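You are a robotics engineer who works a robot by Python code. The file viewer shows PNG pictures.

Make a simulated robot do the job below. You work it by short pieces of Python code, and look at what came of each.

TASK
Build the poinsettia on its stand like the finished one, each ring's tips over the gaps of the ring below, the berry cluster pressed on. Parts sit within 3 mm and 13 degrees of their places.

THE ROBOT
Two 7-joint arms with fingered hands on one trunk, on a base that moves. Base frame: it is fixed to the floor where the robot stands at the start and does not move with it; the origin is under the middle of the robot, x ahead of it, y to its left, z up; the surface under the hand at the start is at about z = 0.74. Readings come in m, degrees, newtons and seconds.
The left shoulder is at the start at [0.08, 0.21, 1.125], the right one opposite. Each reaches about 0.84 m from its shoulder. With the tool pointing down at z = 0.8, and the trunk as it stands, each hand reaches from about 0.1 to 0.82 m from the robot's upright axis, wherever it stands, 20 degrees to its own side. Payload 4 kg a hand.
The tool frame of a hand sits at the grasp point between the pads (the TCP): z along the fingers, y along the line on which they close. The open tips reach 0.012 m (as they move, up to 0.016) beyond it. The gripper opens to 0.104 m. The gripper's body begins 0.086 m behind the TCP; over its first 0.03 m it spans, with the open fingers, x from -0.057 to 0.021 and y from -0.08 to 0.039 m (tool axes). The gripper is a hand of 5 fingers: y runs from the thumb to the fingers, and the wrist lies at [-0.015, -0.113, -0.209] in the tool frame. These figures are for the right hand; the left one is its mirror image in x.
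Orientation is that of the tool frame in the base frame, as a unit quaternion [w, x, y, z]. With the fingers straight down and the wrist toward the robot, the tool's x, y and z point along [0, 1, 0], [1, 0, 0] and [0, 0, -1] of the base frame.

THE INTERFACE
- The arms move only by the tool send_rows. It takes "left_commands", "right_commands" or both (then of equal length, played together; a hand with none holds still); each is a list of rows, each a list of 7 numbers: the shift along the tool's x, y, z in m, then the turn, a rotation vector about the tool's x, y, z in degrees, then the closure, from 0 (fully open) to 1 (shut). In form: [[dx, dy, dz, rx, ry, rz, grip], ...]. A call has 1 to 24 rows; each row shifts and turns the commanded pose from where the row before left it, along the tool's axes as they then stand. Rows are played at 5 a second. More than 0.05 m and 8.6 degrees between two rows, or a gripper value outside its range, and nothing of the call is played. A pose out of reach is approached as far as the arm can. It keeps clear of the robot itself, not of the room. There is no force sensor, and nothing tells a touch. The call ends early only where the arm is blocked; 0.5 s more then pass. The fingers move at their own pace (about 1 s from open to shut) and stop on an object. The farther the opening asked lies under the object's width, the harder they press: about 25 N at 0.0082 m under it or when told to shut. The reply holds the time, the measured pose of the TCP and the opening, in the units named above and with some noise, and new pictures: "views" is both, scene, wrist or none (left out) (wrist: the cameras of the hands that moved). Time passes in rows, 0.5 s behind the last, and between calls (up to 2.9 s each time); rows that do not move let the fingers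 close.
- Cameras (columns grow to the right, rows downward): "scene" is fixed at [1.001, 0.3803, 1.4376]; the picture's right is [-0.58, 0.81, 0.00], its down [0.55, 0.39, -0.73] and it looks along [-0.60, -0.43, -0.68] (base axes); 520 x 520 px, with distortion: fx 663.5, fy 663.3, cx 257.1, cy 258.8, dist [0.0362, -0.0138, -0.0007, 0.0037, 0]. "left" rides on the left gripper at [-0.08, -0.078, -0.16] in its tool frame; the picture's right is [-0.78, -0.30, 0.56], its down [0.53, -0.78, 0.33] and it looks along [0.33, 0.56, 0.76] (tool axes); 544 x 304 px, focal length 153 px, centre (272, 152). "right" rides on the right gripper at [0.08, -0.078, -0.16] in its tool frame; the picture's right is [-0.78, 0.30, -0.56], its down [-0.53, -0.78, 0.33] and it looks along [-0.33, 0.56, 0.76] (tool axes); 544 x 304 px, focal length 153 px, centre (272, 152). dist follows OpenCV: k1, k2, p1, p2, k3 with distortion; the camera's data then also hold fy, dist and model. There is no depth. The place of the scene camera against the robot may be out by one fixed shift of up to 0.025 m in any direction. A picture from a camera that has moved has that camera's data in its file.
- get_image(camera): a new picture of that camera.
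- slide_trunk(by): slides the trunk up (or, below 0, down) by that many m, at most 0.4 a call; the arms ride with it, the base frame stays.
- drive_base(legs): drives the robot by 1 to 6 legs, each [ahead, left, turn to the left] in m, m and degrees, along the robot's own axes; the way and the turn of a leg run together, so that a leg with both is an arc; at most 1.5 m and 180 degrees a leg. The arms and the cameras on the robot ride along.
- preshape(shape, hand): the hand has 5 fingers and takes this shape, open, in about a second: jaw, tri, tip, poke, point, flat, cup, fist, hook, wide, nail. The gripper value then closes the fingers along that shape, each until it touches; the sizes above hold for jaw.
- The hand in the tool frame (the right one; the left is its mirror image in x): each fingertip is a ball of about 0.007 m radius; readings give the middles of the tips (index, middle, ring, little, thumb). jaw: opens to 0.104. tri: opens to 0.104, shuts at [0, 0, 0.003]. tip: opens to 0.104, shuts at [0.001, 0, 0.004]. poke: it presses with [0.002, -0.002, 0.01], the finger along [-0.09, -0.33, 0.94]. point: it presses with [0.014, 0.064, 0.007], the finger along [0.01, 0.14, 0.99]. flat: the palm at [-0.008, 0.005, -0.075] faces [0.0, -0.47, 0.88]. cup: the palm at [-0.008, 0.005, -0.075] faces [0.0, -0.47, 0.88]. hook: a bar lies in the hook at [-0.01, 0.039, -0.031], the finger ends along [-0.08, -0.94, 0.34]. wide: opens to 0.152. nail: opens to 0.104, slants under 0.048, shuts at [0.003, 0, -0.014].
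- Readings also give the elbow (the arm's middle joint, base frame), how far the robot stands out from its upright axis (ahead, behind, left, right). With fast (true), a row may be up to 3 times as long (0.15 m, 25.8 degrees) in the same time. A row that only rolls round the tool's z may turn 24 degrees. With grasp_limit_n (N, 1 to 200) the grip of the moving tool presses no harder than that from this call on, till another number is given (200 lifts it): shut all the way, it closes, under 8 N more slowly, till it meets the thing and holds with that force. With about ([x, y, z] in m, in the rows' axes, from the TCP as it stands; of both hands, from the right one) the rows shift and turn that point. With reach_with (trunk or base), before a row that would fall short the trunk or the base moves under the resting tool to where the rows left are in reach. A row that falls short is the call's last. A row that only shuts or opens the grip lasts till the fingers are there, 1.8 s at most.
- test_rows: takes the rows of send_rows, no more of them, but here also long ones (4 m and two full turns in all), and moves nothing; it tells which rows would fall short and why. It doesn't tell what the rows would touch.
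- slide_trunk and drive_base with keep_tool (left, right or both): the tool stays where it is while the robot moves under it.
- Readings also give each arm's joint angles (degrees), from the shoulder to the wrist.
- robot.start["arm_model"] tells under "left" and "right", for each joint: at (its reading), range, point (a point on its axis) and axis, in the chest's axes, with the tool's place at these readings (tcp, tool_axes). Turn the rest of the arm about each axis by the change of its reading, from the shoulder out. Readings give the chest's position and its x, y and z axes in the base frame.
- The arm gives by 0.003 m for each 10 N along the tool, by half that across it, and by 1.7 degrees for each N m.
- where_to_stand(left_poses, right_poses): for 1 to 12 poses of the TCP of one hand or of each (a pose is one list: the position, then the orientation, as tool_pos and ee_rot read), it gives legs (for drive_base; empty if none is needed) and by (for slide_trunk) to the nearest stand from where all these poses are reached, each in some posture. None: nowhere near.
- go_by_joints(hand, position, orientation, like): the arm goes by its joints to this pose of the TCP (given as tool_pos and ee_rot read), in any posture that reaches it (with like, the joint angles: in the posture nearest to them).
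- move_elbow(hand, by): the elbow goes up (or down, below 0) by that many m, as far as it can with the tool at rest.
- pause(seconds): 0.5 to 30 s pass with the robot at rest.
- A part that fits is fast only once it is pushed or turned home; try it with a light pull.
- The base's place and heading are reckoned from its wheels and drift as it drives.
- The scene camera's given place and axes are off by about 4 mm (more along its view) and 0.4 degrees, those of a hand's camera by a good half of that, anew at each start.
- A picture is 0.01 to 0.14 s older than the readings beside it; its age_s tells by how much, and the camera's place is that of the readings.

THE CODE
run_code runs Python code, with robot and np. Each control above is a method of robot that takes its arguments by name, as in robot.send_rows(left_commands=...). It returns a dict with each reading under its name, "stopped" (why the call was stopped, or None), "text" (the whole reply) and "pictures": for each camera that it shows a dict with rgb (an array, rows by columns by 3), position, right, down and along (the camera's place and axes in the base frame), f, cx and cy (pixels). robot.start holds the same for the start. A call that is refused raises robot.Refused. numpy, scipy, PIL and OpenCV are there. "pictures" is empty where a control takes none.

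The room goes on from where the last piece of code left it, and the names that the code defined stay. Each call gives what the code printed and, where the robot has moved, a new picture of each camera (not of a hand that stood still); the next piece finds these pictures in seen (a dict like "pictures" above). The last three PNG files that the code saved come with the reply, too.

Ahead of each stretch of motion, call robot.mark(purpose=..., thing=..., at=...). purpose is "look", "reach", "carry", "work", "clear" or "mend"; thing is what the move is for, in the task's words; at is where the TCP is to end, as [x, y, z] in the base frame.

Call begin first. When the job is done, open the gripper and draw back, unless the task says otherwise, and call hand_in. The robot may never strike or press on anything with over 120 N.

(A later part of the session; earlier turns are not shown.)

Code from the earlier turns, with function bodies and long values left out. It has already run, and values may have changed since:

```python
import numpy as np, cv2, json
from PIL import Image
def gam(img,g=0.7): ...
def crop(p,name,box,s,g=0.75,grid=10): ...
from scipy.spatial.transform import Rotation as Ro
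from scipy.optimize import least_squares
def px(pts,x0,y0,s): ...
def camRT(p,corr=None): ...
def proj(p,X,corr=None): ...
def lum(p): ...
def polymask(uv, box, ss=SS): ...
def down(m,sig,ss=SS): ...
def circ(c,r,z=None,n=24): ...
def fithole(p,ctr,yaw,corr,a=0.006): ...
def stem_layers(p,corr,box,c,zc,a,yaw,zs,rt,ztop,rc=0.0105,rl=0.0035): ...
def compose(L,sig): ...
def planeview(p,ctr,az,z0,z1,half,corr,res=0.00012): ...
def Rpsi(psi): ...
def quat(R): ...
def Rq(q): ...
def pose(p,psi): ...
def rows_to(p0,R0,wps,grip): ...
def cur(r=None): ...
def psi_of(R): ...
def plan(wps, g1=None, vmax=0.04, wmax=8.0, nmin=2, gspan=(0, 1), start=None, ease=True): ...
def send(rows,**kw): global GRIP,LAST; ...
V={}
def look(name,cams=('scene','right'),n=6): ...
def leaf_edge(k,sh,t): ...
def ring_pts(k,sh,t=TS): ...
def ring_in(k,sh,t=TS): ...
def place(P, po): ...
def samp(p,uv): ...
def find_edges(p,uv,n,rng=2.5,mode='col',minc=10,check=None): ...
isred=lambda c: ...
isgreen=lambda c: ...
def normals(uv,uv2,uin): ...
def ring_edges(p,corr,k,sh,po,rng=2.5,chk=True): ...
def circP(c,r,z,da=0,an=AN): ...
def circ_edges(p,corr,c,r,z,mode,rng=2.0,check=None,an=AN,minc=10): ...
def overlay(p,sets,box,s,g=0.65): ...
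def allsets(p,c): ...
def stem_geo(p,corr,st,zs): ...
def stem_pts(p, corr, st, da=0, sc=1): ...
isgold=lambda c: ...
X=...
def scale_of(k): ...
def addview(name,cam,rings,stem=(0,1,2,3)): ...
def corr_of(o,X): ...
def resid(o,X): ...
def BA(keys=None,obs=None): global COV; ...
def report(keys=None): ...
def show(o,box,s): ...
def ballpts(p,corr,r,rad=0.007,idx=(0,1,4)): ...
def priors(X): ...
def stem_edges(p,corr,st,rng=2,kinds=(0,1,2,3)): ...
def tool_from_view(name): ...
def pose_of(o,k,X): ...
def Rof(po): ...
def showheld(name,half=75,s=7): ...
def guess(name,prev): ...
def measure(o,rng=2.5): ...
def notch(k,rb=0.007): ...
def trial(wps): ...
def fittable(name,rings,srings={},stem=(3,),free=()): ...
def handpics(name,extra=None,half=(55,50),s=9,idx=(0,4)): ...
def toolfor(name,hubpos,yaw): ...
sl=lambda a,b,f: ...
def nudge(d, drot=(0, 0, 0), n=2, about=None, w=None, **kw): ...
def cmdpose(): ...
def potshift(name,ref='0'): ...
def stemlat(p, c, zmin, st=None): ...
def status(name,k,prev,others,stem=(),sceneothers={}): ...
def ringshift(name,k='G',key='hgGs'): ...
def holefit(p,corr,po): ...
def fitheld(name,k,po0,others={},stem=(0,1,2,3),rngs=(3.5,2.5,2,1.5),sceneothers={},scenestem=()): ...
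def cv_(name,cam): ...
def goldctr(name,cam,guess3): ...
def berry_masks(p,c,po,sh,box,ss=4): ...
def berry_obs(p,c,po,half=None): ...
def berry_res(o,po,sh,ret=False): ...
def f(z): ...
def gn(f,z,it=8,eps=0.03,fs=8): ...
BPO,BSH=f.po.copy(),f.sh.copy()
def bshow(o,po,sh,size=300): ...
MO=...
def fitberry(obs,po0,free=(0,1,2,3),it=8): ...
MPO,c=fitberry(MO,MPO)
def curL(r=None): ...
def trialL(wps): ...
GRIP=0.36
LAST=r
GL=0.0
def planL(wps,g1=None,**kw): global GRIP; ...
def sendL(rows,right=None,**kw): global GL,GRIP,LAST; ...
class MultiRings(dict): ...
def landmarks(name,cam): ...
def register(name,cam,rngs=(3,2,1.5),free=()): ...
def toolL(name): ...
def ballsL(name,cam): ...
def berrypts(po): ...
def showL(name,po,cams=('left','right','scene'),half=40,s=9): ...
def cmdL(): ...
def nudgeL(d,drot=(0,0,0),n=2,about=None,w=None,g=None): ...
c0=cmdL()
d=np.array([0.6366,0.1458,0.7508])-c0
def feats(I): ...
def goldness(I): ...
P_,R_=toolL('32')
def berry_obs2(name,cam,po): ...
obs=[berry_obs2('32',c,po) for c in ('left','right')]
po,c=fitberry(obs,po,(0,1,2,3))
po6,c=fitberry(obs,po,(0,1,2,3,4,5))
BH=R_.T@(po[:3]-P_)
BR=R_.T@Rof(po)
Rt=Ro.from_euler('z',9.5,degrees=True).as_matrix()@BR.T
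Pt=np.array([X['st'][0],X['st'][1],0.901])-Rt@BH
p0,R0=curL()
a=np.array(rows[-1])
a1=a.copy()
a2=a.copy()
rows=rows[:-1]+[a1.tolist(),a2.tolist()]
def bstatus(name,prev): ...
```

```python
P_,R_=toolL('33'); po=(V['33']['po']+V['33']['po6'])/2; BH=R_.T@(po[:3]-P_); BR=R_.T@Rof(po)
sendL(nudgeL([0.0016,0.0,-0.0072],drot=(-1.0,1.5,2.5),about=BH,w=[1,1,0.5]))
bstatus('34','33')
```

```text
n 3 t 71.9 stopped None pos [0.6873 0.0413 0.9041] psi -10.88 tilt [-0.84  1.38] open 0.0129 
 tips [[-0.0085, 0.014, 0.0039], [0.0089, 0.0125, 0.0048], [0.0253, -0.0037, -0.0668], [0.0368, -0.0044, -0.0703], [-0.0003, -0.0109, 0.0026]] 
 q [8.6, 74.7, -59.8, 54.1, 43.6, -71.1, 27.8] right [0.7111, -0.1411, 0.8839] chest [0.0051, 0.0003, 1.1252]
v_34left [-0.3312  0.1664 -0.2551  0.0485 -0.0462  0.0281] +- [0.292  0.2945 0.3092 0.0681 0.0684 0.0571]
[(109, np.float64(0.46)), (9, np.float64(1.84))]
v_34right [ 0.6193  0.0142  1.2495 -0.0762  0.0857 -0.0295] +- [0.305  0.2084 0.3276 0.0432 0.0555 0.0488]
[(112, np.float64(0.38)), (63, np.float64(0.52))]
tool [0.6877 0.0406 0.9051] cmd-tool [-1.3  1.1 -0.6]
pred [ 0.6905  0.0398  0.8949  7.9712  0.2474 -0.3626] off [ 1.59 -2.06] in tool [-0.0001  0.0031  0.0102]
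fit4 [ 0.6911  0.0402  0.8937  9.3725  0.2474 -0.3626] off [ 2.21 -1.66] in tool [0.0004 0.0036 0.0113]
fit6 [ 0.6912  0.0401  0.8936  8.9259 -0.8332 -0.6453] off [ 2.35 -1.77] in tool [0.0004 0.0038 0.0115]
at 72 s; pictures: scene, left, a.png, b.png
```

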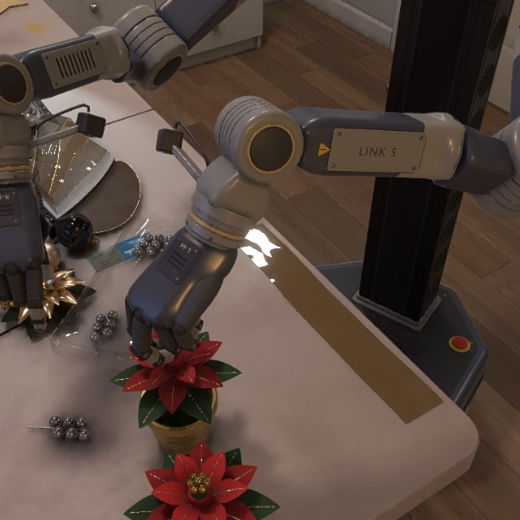

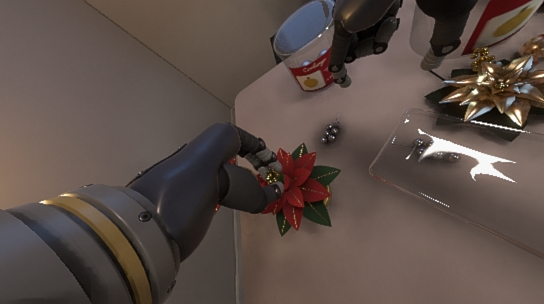

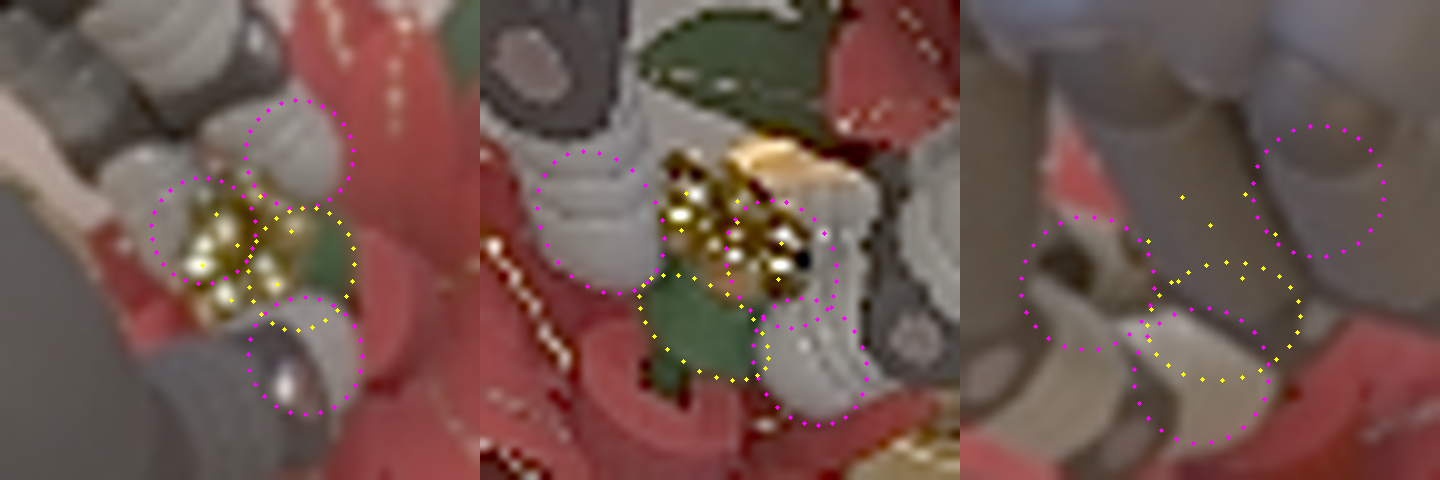

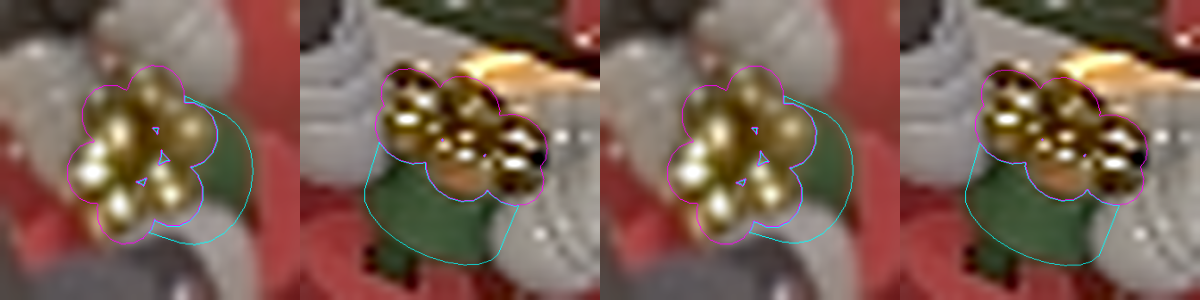

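```python
BH=np.array([0.0003,0.0035,0.011]); P_,R_=toolL('34'); BR=R_.T@Rof(V['34']['po'])
sendL(nudgeL([-0.0009,0.0008,-0.0008],n=2))
bstatus('35','34')
```

```text
n 2 t 72.6 stopped None pos [0.6866 0.041  0.9034] psi -10.88 tilt [-0.84  1.38] open 0.0129 
 tips [[-0.0085, 0.014, 0.0039], [0.0089, 0.0125, 0.0048], [0.0253, -0.0037, -0.0668], [0.0368, -0.0044, -0.0703], [-0.0003, -0.0109, 0.0026]] 
 q [9.1, 74.4, -59.8, 55.0, 43.5, -71.3, 27.9] right [0.7111, -0.141, 0.884] chest [0.005, 0.0004, 1.1252]
v_35left [ 0.0908  0.4738  0.1416  0.0024 -0.0437 -0.0168] +- [0.2895 0.2941 0.3034 0.0687 0.067  0.0584]
[(104, np.float64(0.41)), (8, np.float64(2.35))]
v_35right [ 0.6565 -0.1732  1.3004 -0.0984  0.0878 -0.0562] +- [0.3055 0.2074 0.3258 0.0426 0.0552 0.0492]
[(111, np.float64(0.37)), (66, np.float64(0.41))]
tool [0.6861 0.0426 0.9048] cmd-tool [-0.5  0.1 -1.3]
pred [ 0.6893  0.0421  0.8937  9.398   0.2903 -0.3378] off [0.42 0.3 ] in tool [0.0003 0.0035 0.011 ]
fit4 [ 0.6891  0.0418  0.8941  8.4056  0.2903 -0.3378] off [ 0.18 -0.07] in tool [-0.0001  0.0033  0.0107]
fit6 [ 0.6893  0.0417  0.8935  7.9591 -2.8463 -0.0154] off [ 0.41 -0.16] in tool [-0.0001  0.0036  0.0112]
at 73 s; pictures: scene, a.png, b.png
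```

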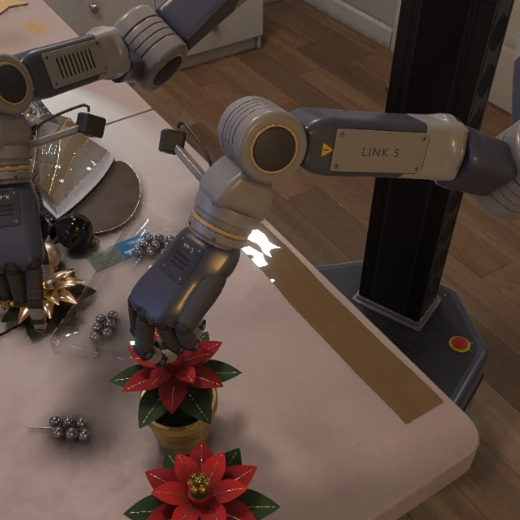

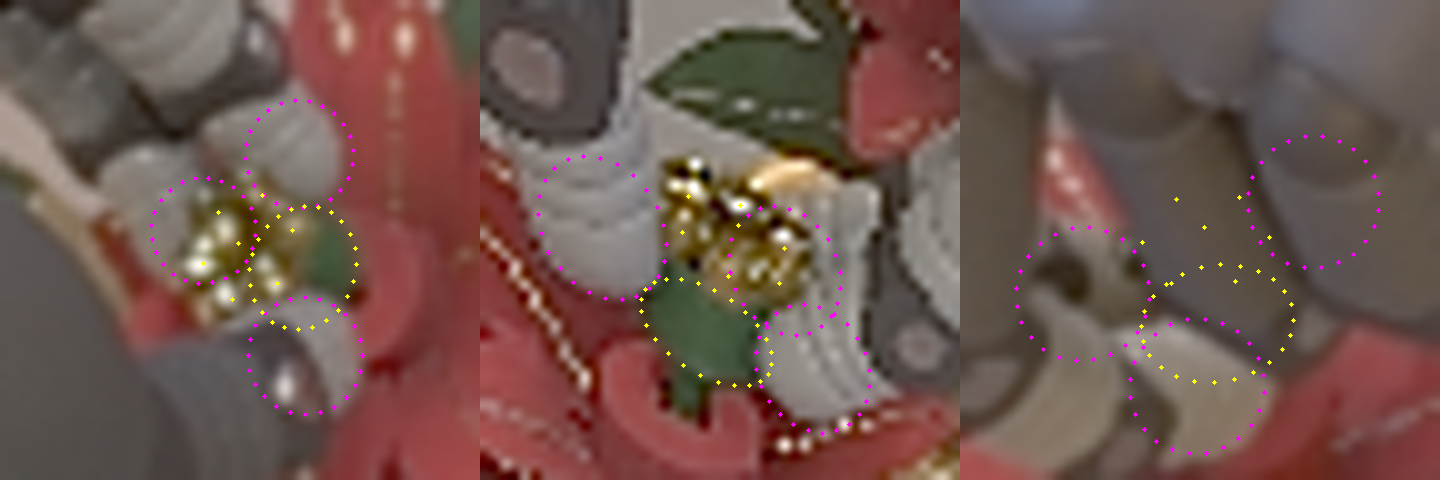

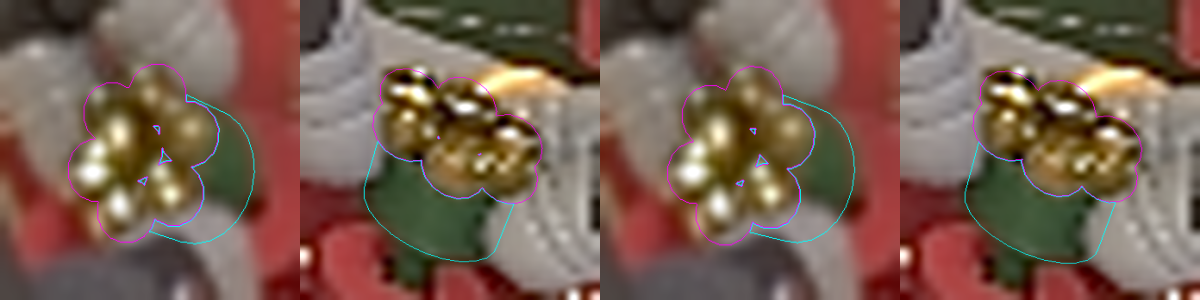

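```python
sendL(nudgeL([0,0,-0.007],w=[1,1,1]))
bstatus('36','35'); print(ringshift('36'),ringshift('35'))
```

```text
n 3 t 73.5 stopped None pos [0.6867 0.0434 0.8978] psi -10.88 tilt [-0.77  1.29] open 0.0136 
 tips [[-0.0085, 0.014, 0.0039], [0.0093, 0.0121, 0.003], [0.0253, -0.0037, -0.0668], [0.0368, -0.0044, -0.0703], [-0.0003, -0.0109, 0.0026]] 
 q [9.4, 74.4, -61.5, 54.8, 44.3, -70.2, 28.5] right [0.7111, -0.141, 0.884] chest [0.004, -0.0009, 1.1242]
v_36left [-0.3438  0.3941 -0.3184 -0.005  -0.0372 -0.0419] +- [0.2835 0.2858 0.3074 0.0696 0.0694 0.0578]
[(112, np.float64(0.55))]
v_36right [ 0.6549  0.06    1.3928 -0.0579  0.086  -0.0369] +- [0.3074 0.2239 0.3319 0.0446 0.0557 0.0506]
[(103, np.float64(0.42)), (57, np.float64(0.44))]
tool [0.6861 0.0423 0.897 ] cmd-tool [-0.8  0.4 -0.4]
pred [ 0.6893  0.0418  0.8859  9.411   0.2449 -0.2597] off [ 0.45 -0.06] in tool [0.0003 0.0035 0.011 ]
fit4 [ 0.6892  0.0419  0.8863  4.9059  0.2449 -0.2597] off [0.29 0.05] in tool [0.0004 0.0033 0.0106]
fit6 [ 0.6898  0.0421  0.8867  5.6542  3.6259 -4.7102] off [0.92 0.26] in tool [0.0007 0.0039 0.0101]
(array([-0.0282, -0.0372]), 45) (array([-0.0296, -0.0117]), 46)
at 74 s; pictures: scene, left, a.png, b.png
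```

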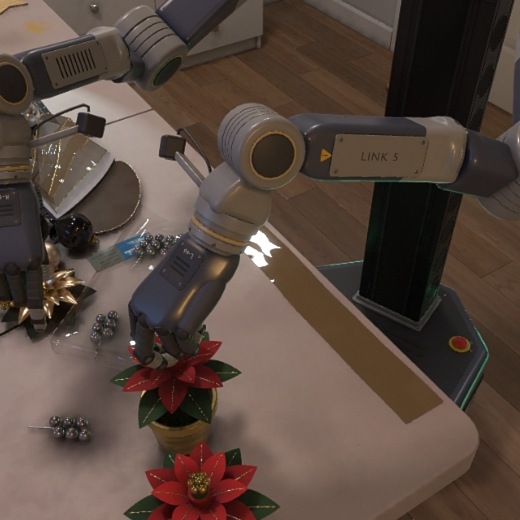

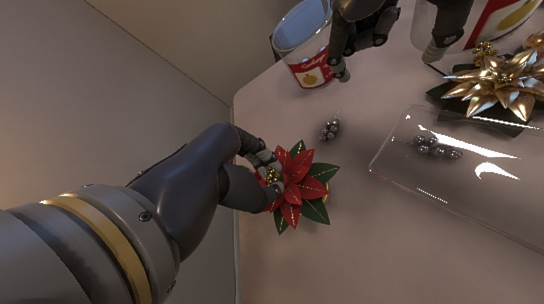

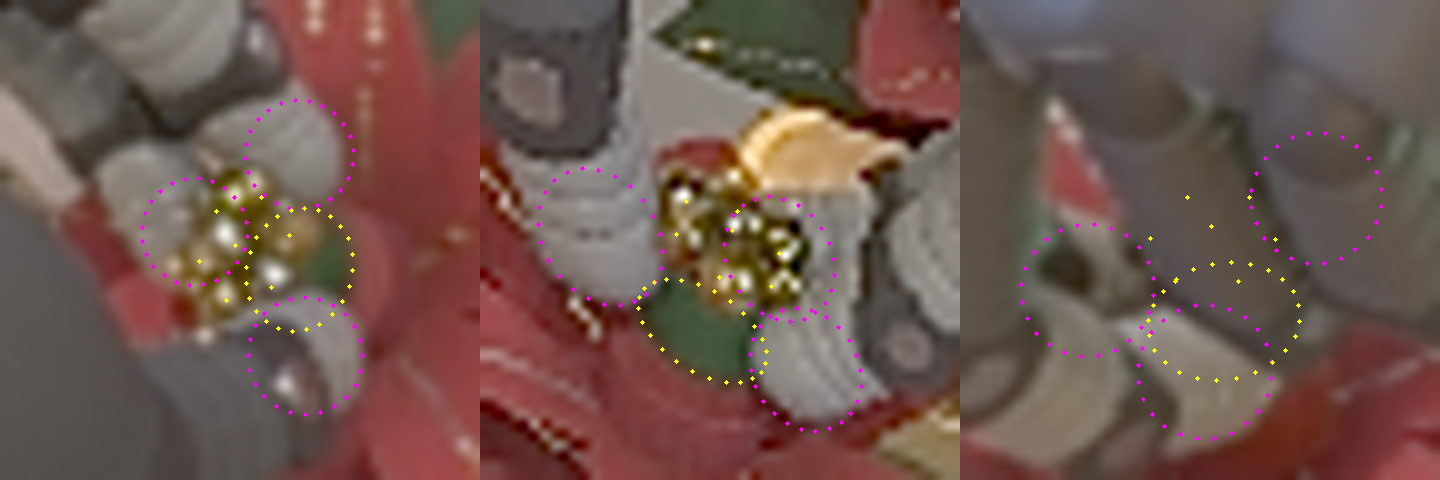

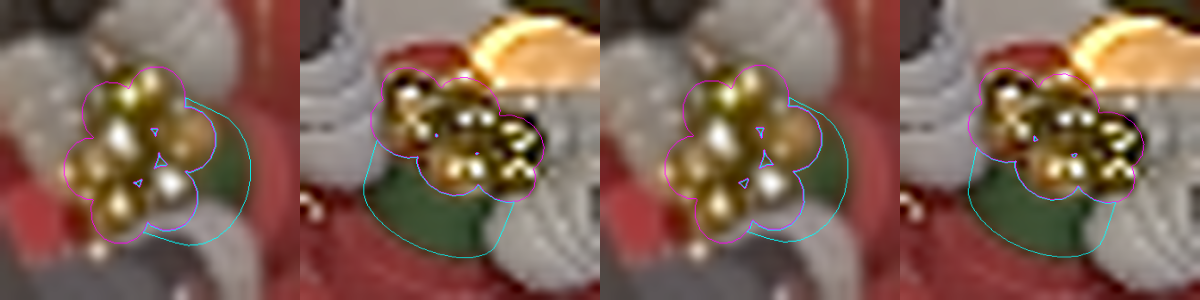

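```python
robot.mark(purpose="work",thing="berry cluster",at=[0.686,0.0423,0.892])
sendL(nudgeL([0,0,-0.0072],w=[1,1,1,0.6]),grasp_limit_n=20)
bstatus('37','36'); print(ringshift('37'))
```

```text
n 4 t 74.8 stopped None pos [0.6863 0.0415 0.8925] psi -10.72 tilt [-0.89  0.9 ] open 0.0115 
 tips [[-0.0091, 0.0126, 0.0034], [0.01, 0.0106, 0.002], [0.0253, -0.0037, -0.0668], [0.0368, -0.0044, -0.0703], [-0.0008, -0.0089, 0.0017]] 
 q [9.4, 73.7, -61.6, 54.8, 43.7, -69.4, 28.7] right [0.7108, -0.1408, 0.884] chest [0.0035, -0.0008, 1.1249]
v_37left [-0.7555  0.8438 -0.7484 -0.017  -0.0534 -0.0332] +- [0.28   0.2819 0.3089 0.0698 0.0701 0.0587]
[(106, np.float64(0.68))]
v_37right [ 0.0523 -0.5622  1.1225 -0.1252  0.1473 -0.0491] +- [0.3077 0.226  0.3336 0.0468 0.0558 0.0517]
[(107, np.float64(0.47)), (49, np.float64(0.72))]
tool [0.6859 0.0422 0.8919] cmd-tool [-0.6  0.3 -2.9]
pred [ 0.6892  0.0416  0.8809  9.5026  0.1559 -0.5636] off [ 0.3  -0.19] in tool [0.0003 0.0035 0.011 ]
fit4 [ 0.6894  0.0421  0.883   9.8508  0.1559 -0.5636] off [0.51 0.32] in tool [0.0008 0.0036 0.0089]
fit6 [ 0.6902  0.0423  0.8837  8.8492  4.892  -7.0576] off [1.29 0.49] in tool [0.0011 0.0043 0.0081]
(array([ 0.1478, -0.197 ]), 46)
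at 75 s; pictures: scene, left, a.png, b.png
```

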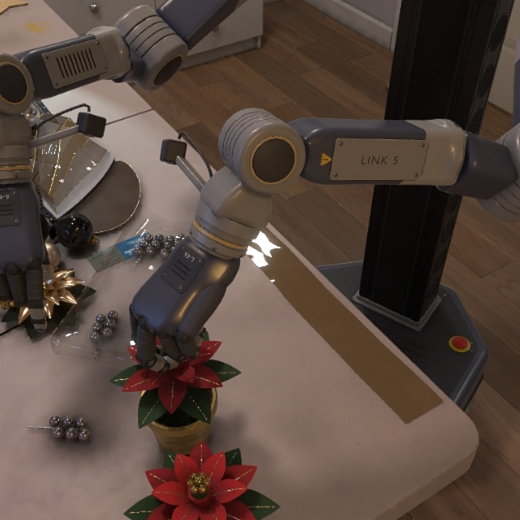

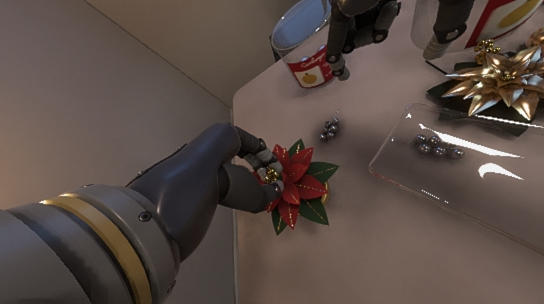

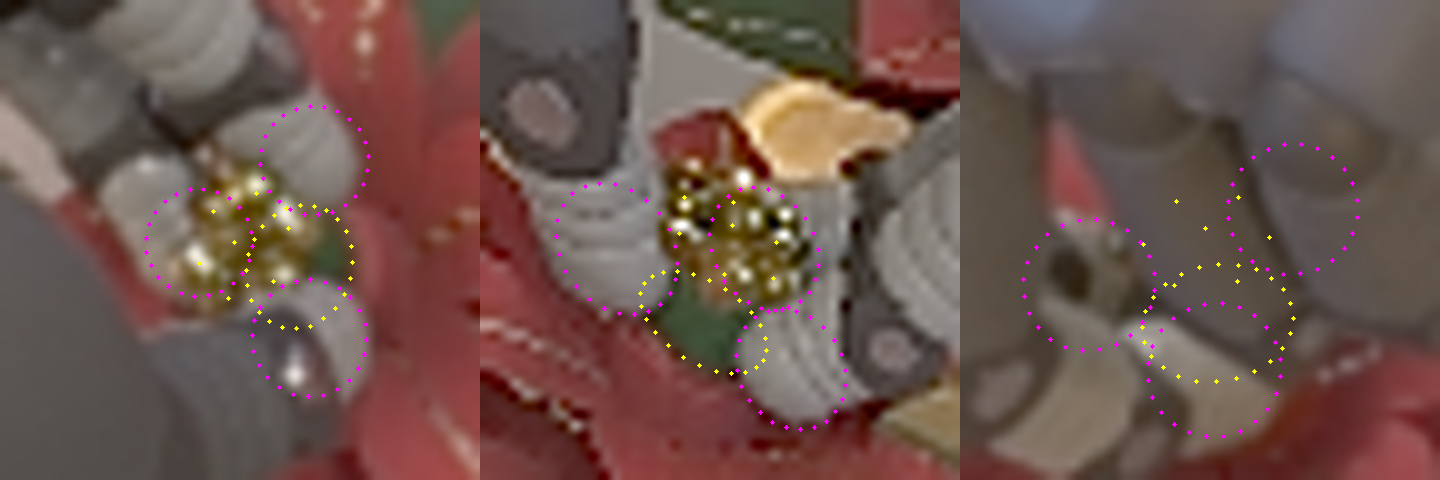

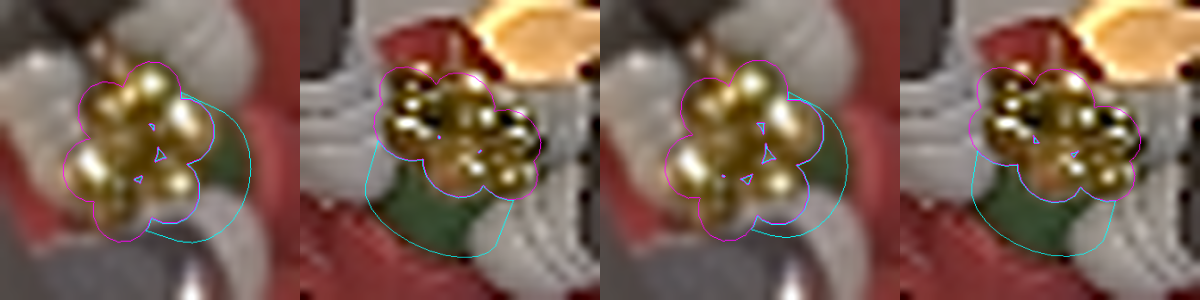

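```python
robot.mark(purpose="work",thing="berry cluster",at=[0.686,0.0423,0.891])
sendL(nudgeL([0,0,-0.003],w=[1,1])+[[0,0,0,0,0,0,GL]])
bstatus('38','37'); print(ringshift('38'))
```

```text
n 3 t 75.5 stopped None pos [0.6872 0.0412 0.8906] psi -10.88 tilt [-0.98  0.83] open 0.0115 
 tips [[-0.0083, 0.0114, 0.002], [0.0102, 0.0101, 0.0022], [0.0253, -0.0037, -0.0668], [0.0368, -0.0044, -0.0703], [-0.0008, -0.0089, 0.0017]] 
 q [9.3, 73.5, -61.6, 54.6, 43.5, -69.0, 28.7] right [0.7108, -0.1411, 0.8856] chest [0.0016, 0.0003, 1.1241]
v_38left [ 0.1399  1.2045  0.0577 -0.0286 -0.0283 -0.0626] +- [0.2803 0.2839 0.3244 0.0703 0.0705 0.0606]
[(100, np.float64(0.62))]
v_38right [ 0.1526 -1.0274  0.5272 -0.0744  0.1602 -0.0117] +- [0.3106 0.2302 0.3395 0.048  0.0563 0.0536]
[(106, np.float64(0.5)), (45, np.float64(0.7))]
tool [0.6857 0.042  0.8914] cmd-tool [-0.5  0.1 -5.4]
pred [ 0.689   0.0415  0.8804  9.5612  0.0897 -0.8124] off [ 0.13 -0.33] in tool [0.0003 0.0035 0.011 ]
fit4 [ 0.6897  0.042   0.8827  8.5165  0.0897 -0.8124] off [0.82 0.2 ] in tool [0.0009 0.0041 0.0086]
fit6 [ 0.6904  0.0418  0.8837 10.0908  2.5764 -7.3977] off [ 1.55 -0.01] in tool [0.0008 0.0048 0.0077]
(array([ 0.5294, -0.3505]), 44)
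at 76 s; pictures: scene, a.png, b.png
```

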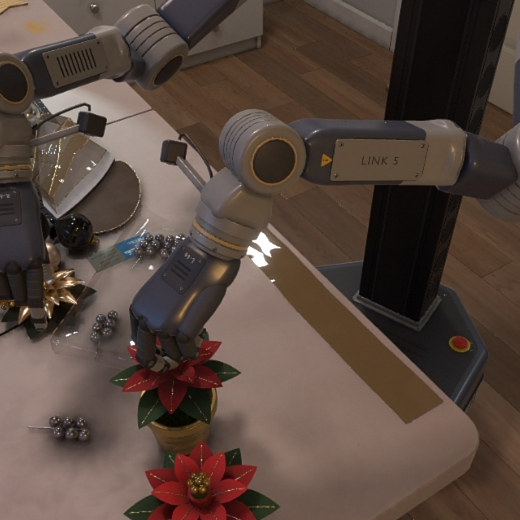

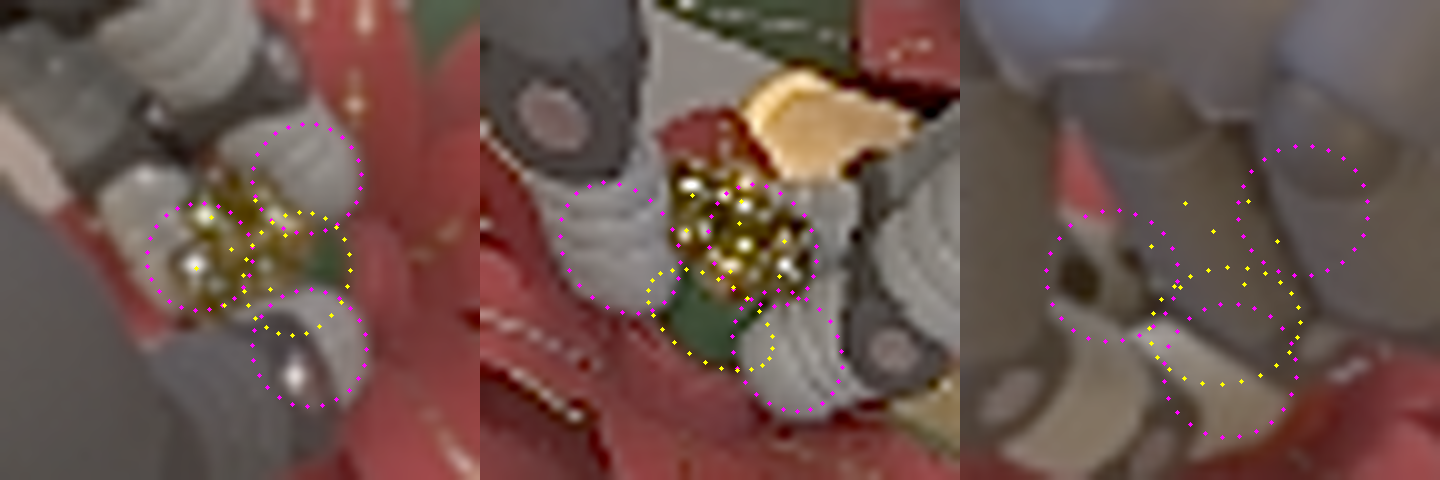

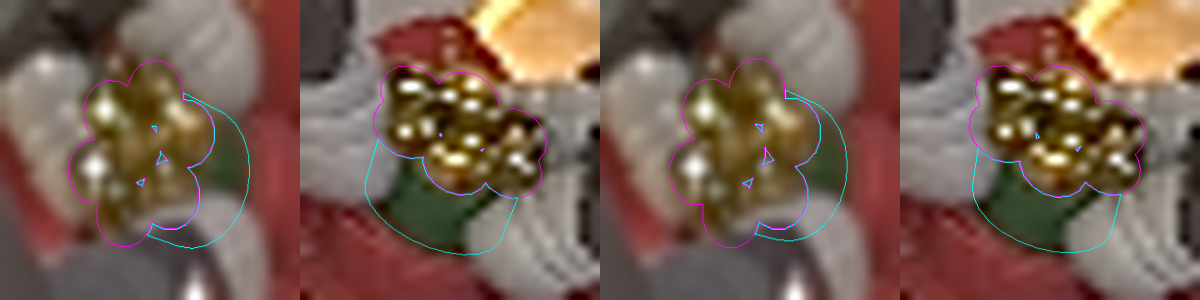

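```python
robot.mark(purpose="work",thing="berry cluster",at=[0.686,0.042,0.8955])
sendL(nudgeL([0,0,0.0098],w=[1,1,0.7,0.4]),grasp_limit_n=12)
look('39',('scene','left','right'))
# the stand may have risen: register on the finished flower only, then fit the rings afresh
def reg_model(name,cam,prev=None):
    X['v_'+name+cam]=X['v_'+prev+cam].copy() if prev else np.zeros(6)
    o=landmarks(name,cam)[1]
    for rng in (2,1.5): measure(o,rng); BA(['v_'+name+cam],[o])
    return o
def ringz(name,k='G',key='hgGs'):
    o=dict(view=name,cam='scene',rings={'G':'hgGs','B':'hgBs'},stem=(),p=V[name]['scene'],nohole='GBS'); measure(o,2.5); c=X['c_scene']; A=[];d=[]
    for k,key in o['rings'].items():
        i,uv,n=o['E'][k]; P3=place(ring_pts(k,X['sh'+k])[i],X[key]); u0=proj(o['p'],P3,c)
        A.append(n); d.append(((uv-u0)*n).sum(1))
    A=np.vstack(A);d=np.concatenate(d); return least_squares(lambda x:A@x-d,[0,0],loss='cauchy',f_scale=0.15).x
for nm in ('36','37','38','39'): print(nm,'rings shift in scene px',ringz(nm))
print('1 mm up =',proj(V['39']['scene'],X['hgBs'][:3]+[0,0,0.001],X['c_scene'])-proj(V['39']['scene'],X['hgBs'][:3],X['c_scene']))
bstatus('39','38')
```

```text
n 4 t 76.8 stopped None pos [0.6856 0.0416 0.8944] psi -10.81 tilt [-0.68  1.37] open 0.0116 
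 tips [[-0.008, 0.0144, 0.0046], [0.0091, 0.012, 0.004], [0.0253, -0.0037, -0.0668], [0.0368, -0.0044, -0.0703], [-0.0008, -0.0089, 0.0017]] 
 q [9.4, 73.9, -61.3, 55.3, 43.8, -70.4, 28.8] right [0.7109, -0.1409, 0.8852] chest [0.004, -0.0006, 1.1252]
36 rings shift in scene px [-0.0179 -0.0036]
37 rings shift in scene px [-0.3104  0.0062]
38 rings shift in scene px [-0.5807  0.1725]
39 rings shift in scene px [-1.4268 -1.5364]
1 mm up = [[-0.0805 -0.5711]]
v_39left [-0.2693 -0.2781  3.1324  0.034  -0.0914 -0.2506] +- [0.2873 0.2895 0.3778 0.0725 0.0726 0.0715]
[(85, np.float64(1.43))]
v_39right [ 1.8845 -1.3094  3.2791  0.0913  0.0822 -0.3258] +- [0.3405 0.2654 0.4082 0.0533 0.0617 0.0588]
[(73, np.float64(1.44)), (57, np.float64(0.74))]
tool [0.6874 0.0412 0.8931] cmd-tool [-2.3  1.4  3.4]
pred [ 0.6906  0.0406  0.882   9.4792  0.1243 -0.3523] off [ 1.71 -1.19] in tool [0.0003 0.0035 0.011 ]
fit4 [ 0.6898  0.0405  0.8855  8.9797  0.1243 -0.3523] off [ 0.94 -1.33] in tool [-0.      0.0027  0.0076]
fit6 [ 0.6896  0.0409  0.8862  8.3005  5.8508 -1.8944] off [ 0.76 -0.89] in tool [0.0003 0.0024 0.0068]
at 77 s; pictures: scene, left, a.png, b.png
```

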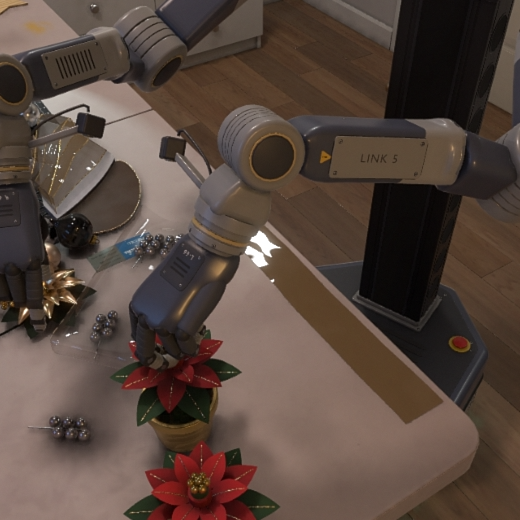

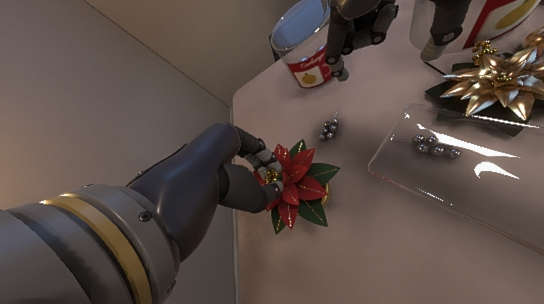

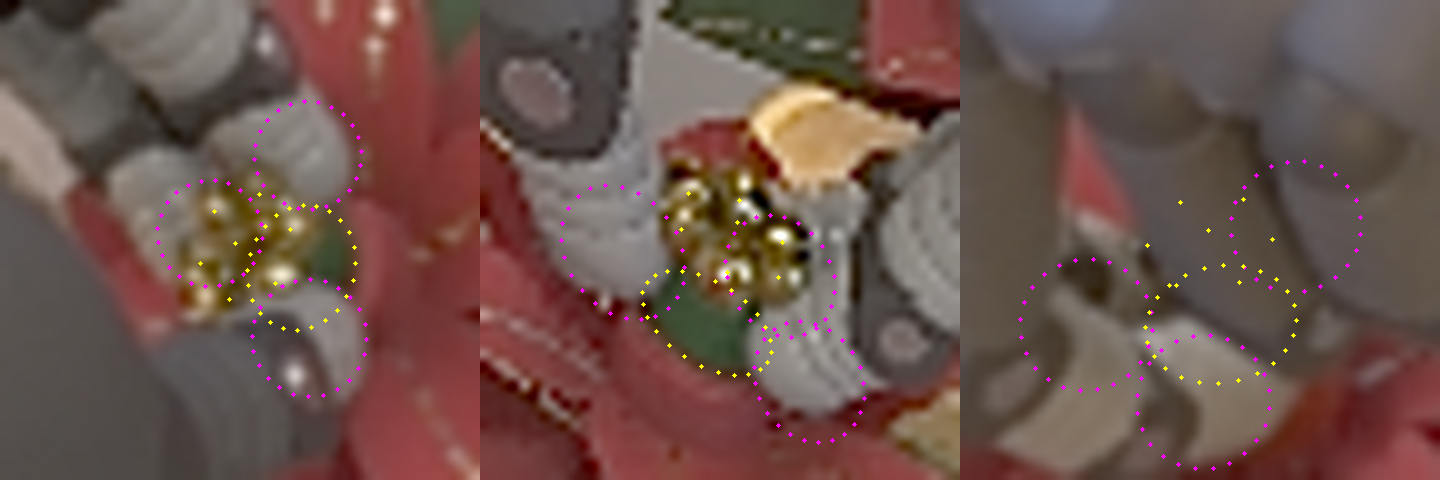

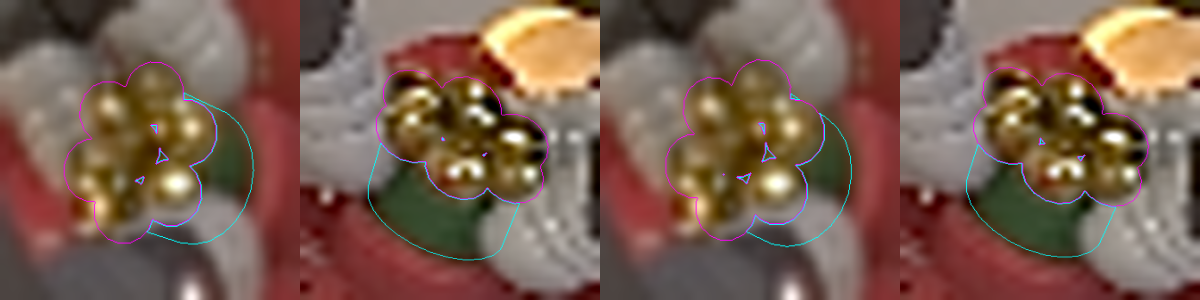

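```python
robot.mark(purpose="work",thing="berry cluster",at=[0.686,0.042,0.892])
sendL(nudgeL([0,0.0003,-0.0042],w=[1,1,0.6]))
look('40',('scene',)); print('rings shift',ringz('40'))
robot.mark(purpose="clear",thing="berry cluster",at=[0.56,0.22,0.99])
GL=0.72; rows=[[0,0,0,0,0,0,GL]]+nudgeL([0,0,0.035],w=[0.4,1,1.2],g=0.66)
sendL(rows)
rows=planL([([0.655,0.085,0.965],Rpsi(-9)),([0.56,0.22,0.99],Rpsi(-5))],g1=0.0)
right=[[0,0,0,0,0,0,float(GRIP*(1-(i+1)/len(rows)))] for i in range(len(rows))]
sendL(rows,right)
look('41',('scene','left','right'),8)
crop(V['41']['scene'],'a.png',(100,305,290,520),5,g=0.65)
crop(V['41']['right'],'b.png',(135,0,290,135),8,g=0.6)
```

```text
n 3 t 78.7 stopped None pos [0.6854 0.0436 0.8928] psi -10.88 tilt [-0.86  1.22] open 0.0113 
 tips [[-0.0076, 0.0127, 0.0033], [0.0099, 0.0126, 0.0026], [0.0253, -0.0037, -0.0668], [0.0368, -0.0044, -0.0703], [-0.001, -0.01, 0.0017]] 
 q [9.5, 73.7, -61.3, 55.2, 43.6, -70.0, 28.6] right [0.7109, -0.1413, 0.8844] chest [0.0038, 0.0, 1.1256]
rings shift [-0.8578 -0.9932]
n 4 t 80.8 stopped None pos [0.6871 0.0442 0.927 ] psi -10.81 tilt [-0.86  1.22] open 0.0352 
 tips [[-0.0092, 0.0244, 0.0046], [0.0095, 0.0251, 0.0037], [0.0251, -0.007, -0.0564], [0.0367, -0.0082, -0.0619], [-0.0006, -0.0267, 0.0025]] 
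 q [8.9, 77.0, -59.2, 54.8, 45.0, -73.5, 27.6] right [0.7111, -0.1412, 0.8842] chest [0.0042, 0.0001, 1.1256]
n 7 t 83.4 stopped None pos [0.5587 0.2163 0.989 ] psi -4.94 tilt [-0.07  0.25] open 0.0967 
 tips [[-0.0087, 0.0597, 0.0031], [0.009, 0.0589, 0.0038], [0.0251, -0.007, -0.0564], [0.0367, -0.0082, -0.0619], [-0.0001, -0.0604, 0.0009]] 
 q [43.2, 72.2, -54.5, 95.7, 51.5, -93.9, 28.7] right [0.7103, -0.141, 0.8847] chest [0.0046, 0.0008, 1.1242]
at 86 s; pictures: scene, right, left, a.png, b.png
```

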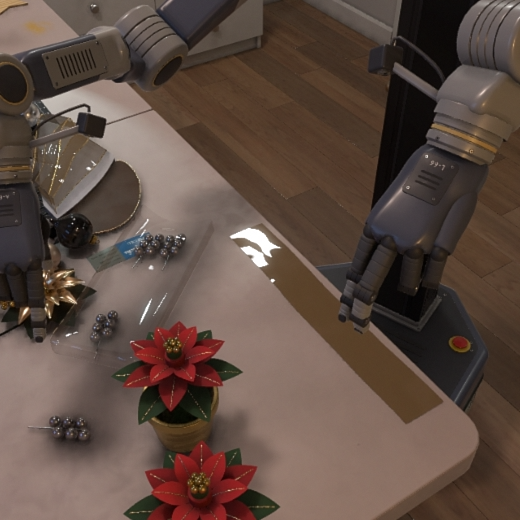

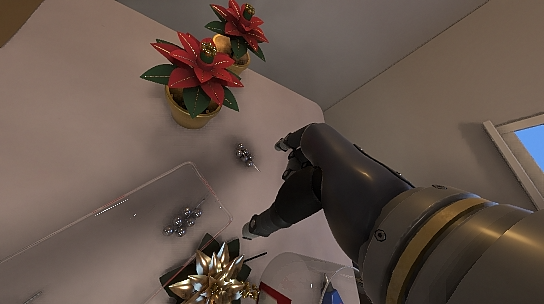

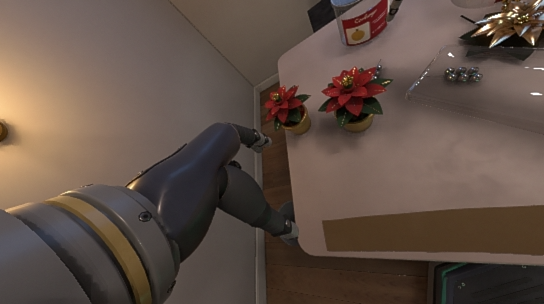

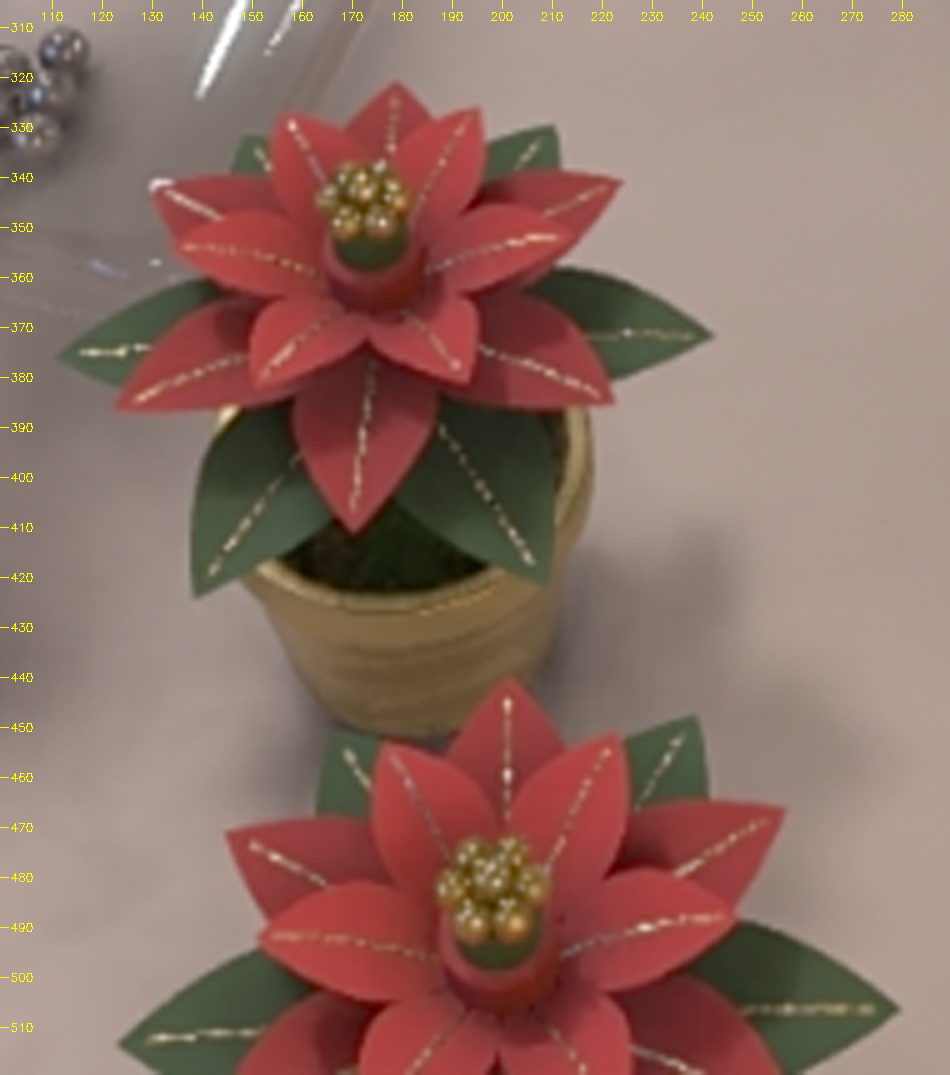

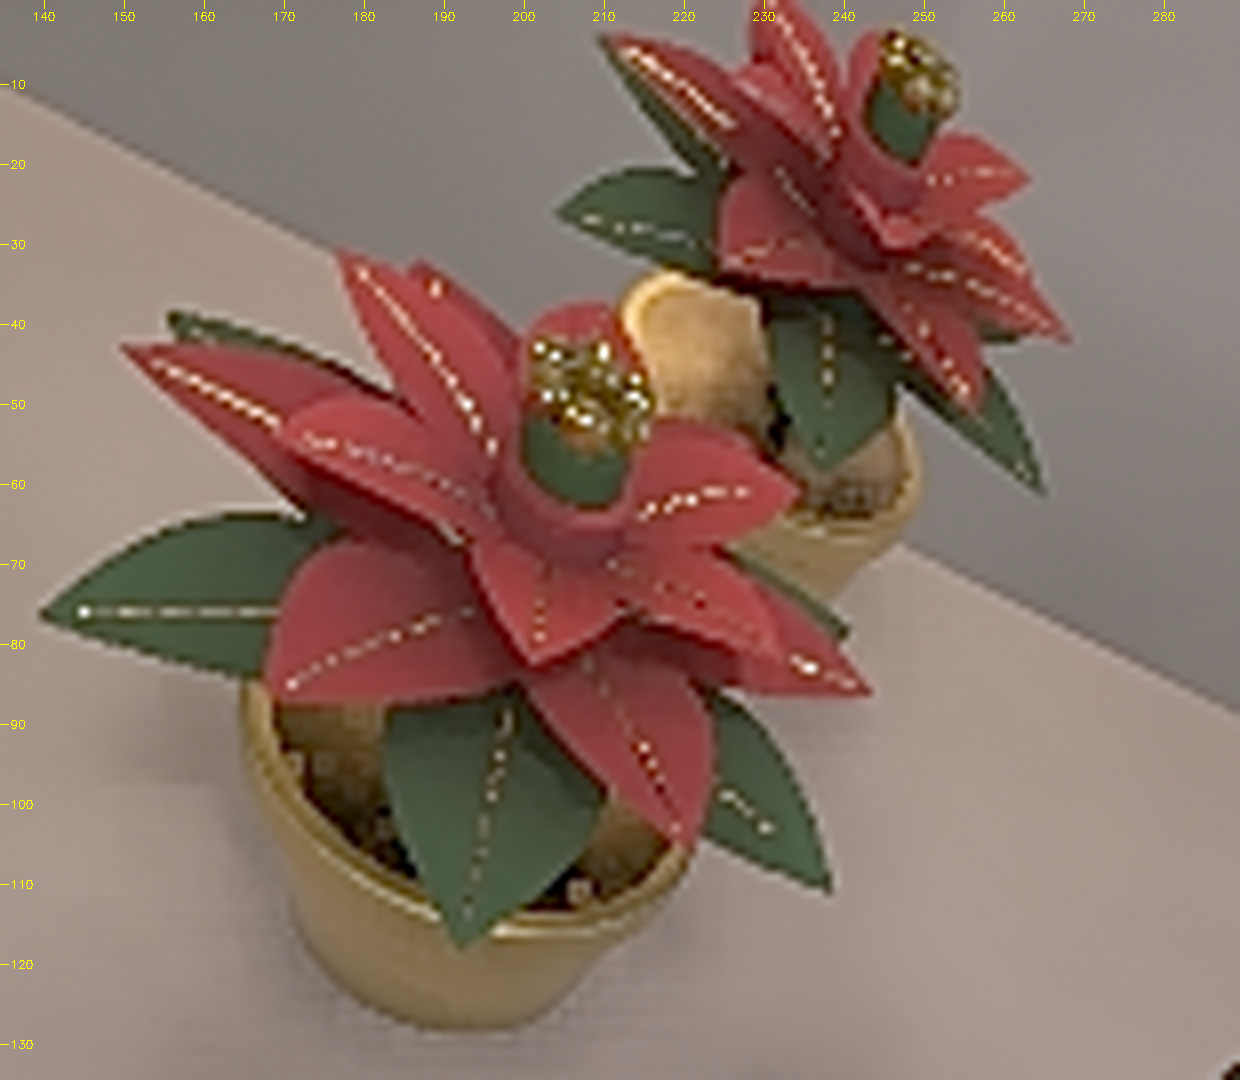

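```python
X['v_41right']=X['v_30right']*0; X['v_41left']=np.zeros(6)
om=[landmarks('41',c)[1] for c in ('right','left')]
for rng in (3,2,1.5):
    for o in om: measure(o,rng)
    BA(['v_41right','v_41left'],om)
p=V['41']['scene']
def initring(k,pts,z,yaw):
    uv=px(pts,100,305,5)
    def f(x):
        q=proj(p,place(np.array([[X['sh'+k][0]*np.cos(a),X['sh'+k][0]*np.sin(a),X['sh'+k][4]] for a in np.radians(60*np.arange(6))]),[x[0],x[1],z,x[2],0,0]),X['c_scene']); j=np.linalg.norm(uv[:,None]-q[None],axis=2).argmin(1); return (uv-q[j]).ravel()
    s=least_squares(f,[0.686,0.04,yaw],x_scale=[1e-3,1e-3,1]); return np.array([s.x[0],s.x[1],z,s.x[2],0,0])
X['hgFG']=initring('G',[(52,357),(716,336),(196,600),(548,585),(556,125)],0.8538,68)
X['hgFB']=initring('B',[(112,408),(353,535),(616,404),(625,180),(397,80)],0.8678,157)
X['hgFS']=initring('S',[(171,245),(257,388),(473,383),(582,235),(480,107),(285,112)],0.882,68)
print(X['hgFG'],X['hgFB'],X['hgFS'])
of=[dict(view='41',cam=c,rings={'G':'hgFG','B':'hgFB'},stem=(),p=V['41'][c],nohole='GBS') for c in ('scene','right','left')]
for rng in (2.5,2,1.5):
    for o in of: measure(o,rng)
    BA(['hgFG','hgFB','v_41right','v_41left'],of+om)
report(['hgFG','hgFB','hgMG','hgMB'])
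# small ring from its tips in two views
ur=px([(280,440),(533,664),(802,490),(338,250)],135,0,8); us=px([(171,245),(257,388),(473,383),(582,235),(480,107),(285,112)],100,305,5)
T=np.array([[X['shS'][0]*np.cos(a),X['shS'][0]*np.sin(a),X['shS'][4]] for a in np.radians(60*np.arange(6))])
def f(x):
    r=[]
    for cam,uv in (('scene',us),('right',ur)):
        q=proj(V['41'][cam],place(T,np.r_[x,0,0]),cv_('41',cam)); j=np.linalg.norm(uv[:,None]-q[None],axis=2).argmin(1); r.append((uv-q[j]).ravel())
    return np.concatenate(r)
s=least_squares(f,X['hgFS'][:4],x_scale=[1e-3]*3+[1],loss='soft_l1'); print('S',s.x,np.abs(s.fun).max())
po=np.r_[s.x[:2],0.883,8,0,0]
for it in range(2):
    obs=[berry_obs(V['41'][c],cv_('41',c),po) for c in ('scene','right','left')]; po,c=fitberry(obs,po)
obsM=[berry_obs(V['41'][c],cv_('41',c),MPO) for c in ('scene','left')]+MO[2:4]; pm,c=fitberry(obsM,MPO)
print('berry',po,'model berry',pm)
Image.fromarray(np.hstack([bshow(o,po,BSH) for o in obs])).save('a.png')
a=V['0']['scene']['f32'];b2=V['41']['scene']['f32']
Image.fromarray(np.hstack([gam(a,0.7),gam(b2,0.7)])).resize((1560,780)).save('b.png')
```

```text
[ 0.6848  0.0404  0.8538 67.6463  0.      0.    ] [  0.6855   0.0403   0.8678 155.9482   0.       0.    ] [ 0.6849  0.0415  0.882  67.4503  0.      0.    ]
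hgFG [ 0.6852  0.0408  0.8537 67.5334  0.036  -0.094 ] +- [0.0001 0.0001 0.0001 0.0615 0.1194 0.1192]
hgFB [  0.6855   0.0404   0.8678 156.1542  -0.0563  -0.0154] +- [0.0001 0.0001 0.0001 0.0558 0.103  0.0936]
hgMG [ 0.7928  0.1632  0.8539  8.083   0.1912 -0.4297] +- [ 0.  0.  0.  0.  0. -0.]
hgMB [ 0.7927  0.1631  0.8683 38.0777  0.2427 -0.4616] +- [ 0.  0.  0.  0.  0. -0.]
S [ 0.6853  0.0411  0.8817 67.6018] 1.520072871981597
berry [0.6853 0.0407 0.8832 8.9638 0.     0.    ] model berry [0.7928 0.1631 0.8841 9.505  0.     0.    ]
at 86 s; pictures: a.png, b.png
```

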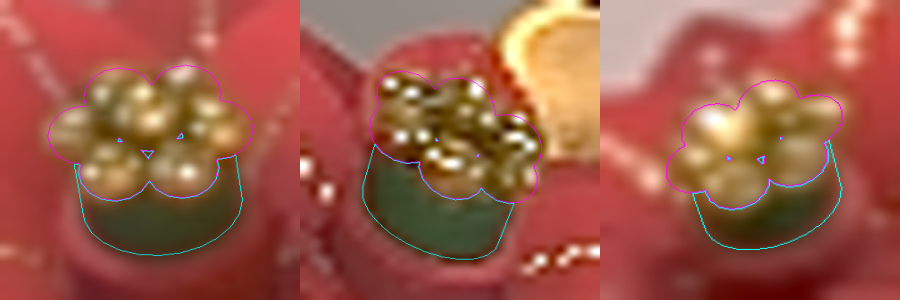

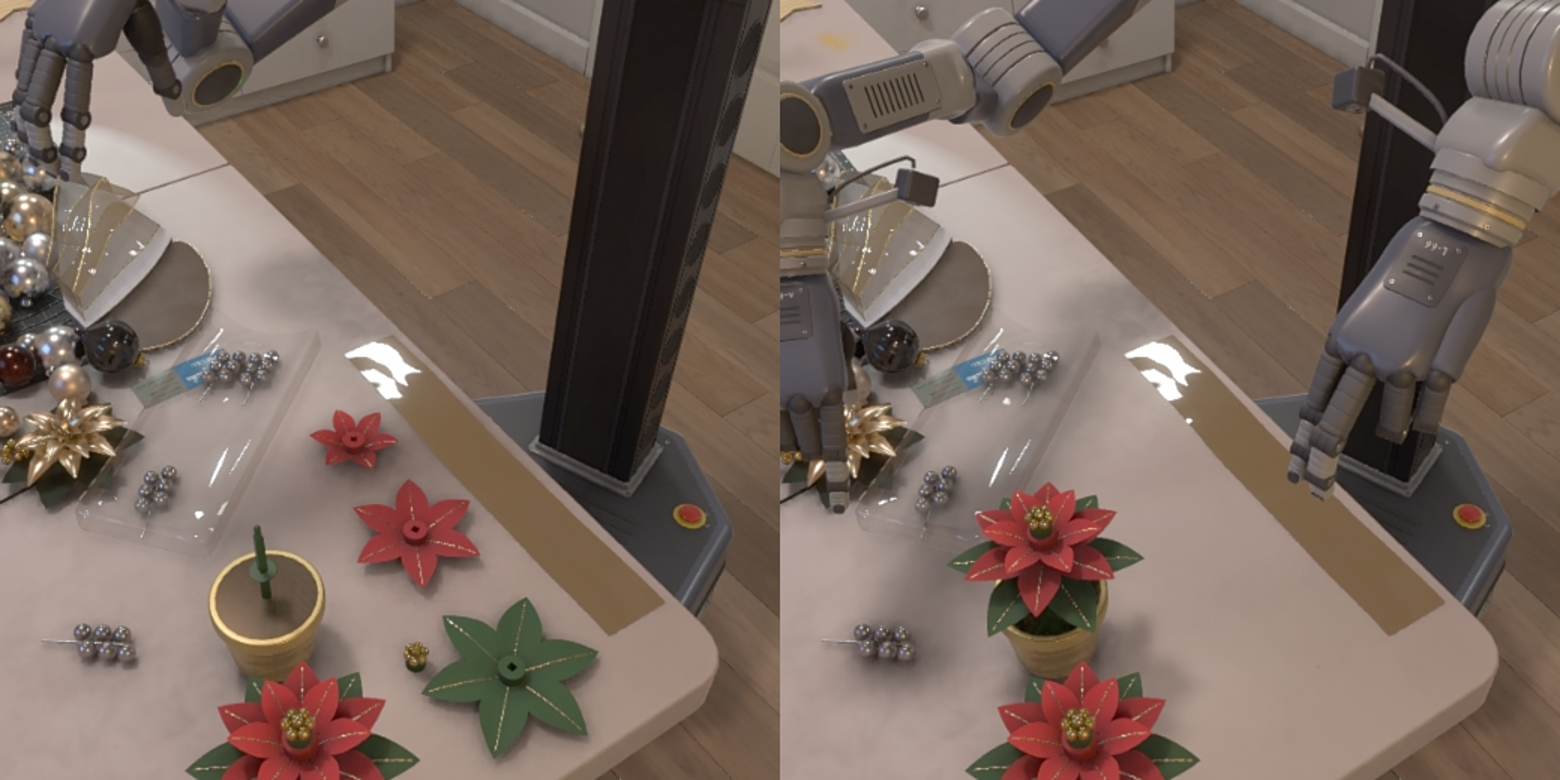

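Request:
hand_in()

```text
Handed in.
```

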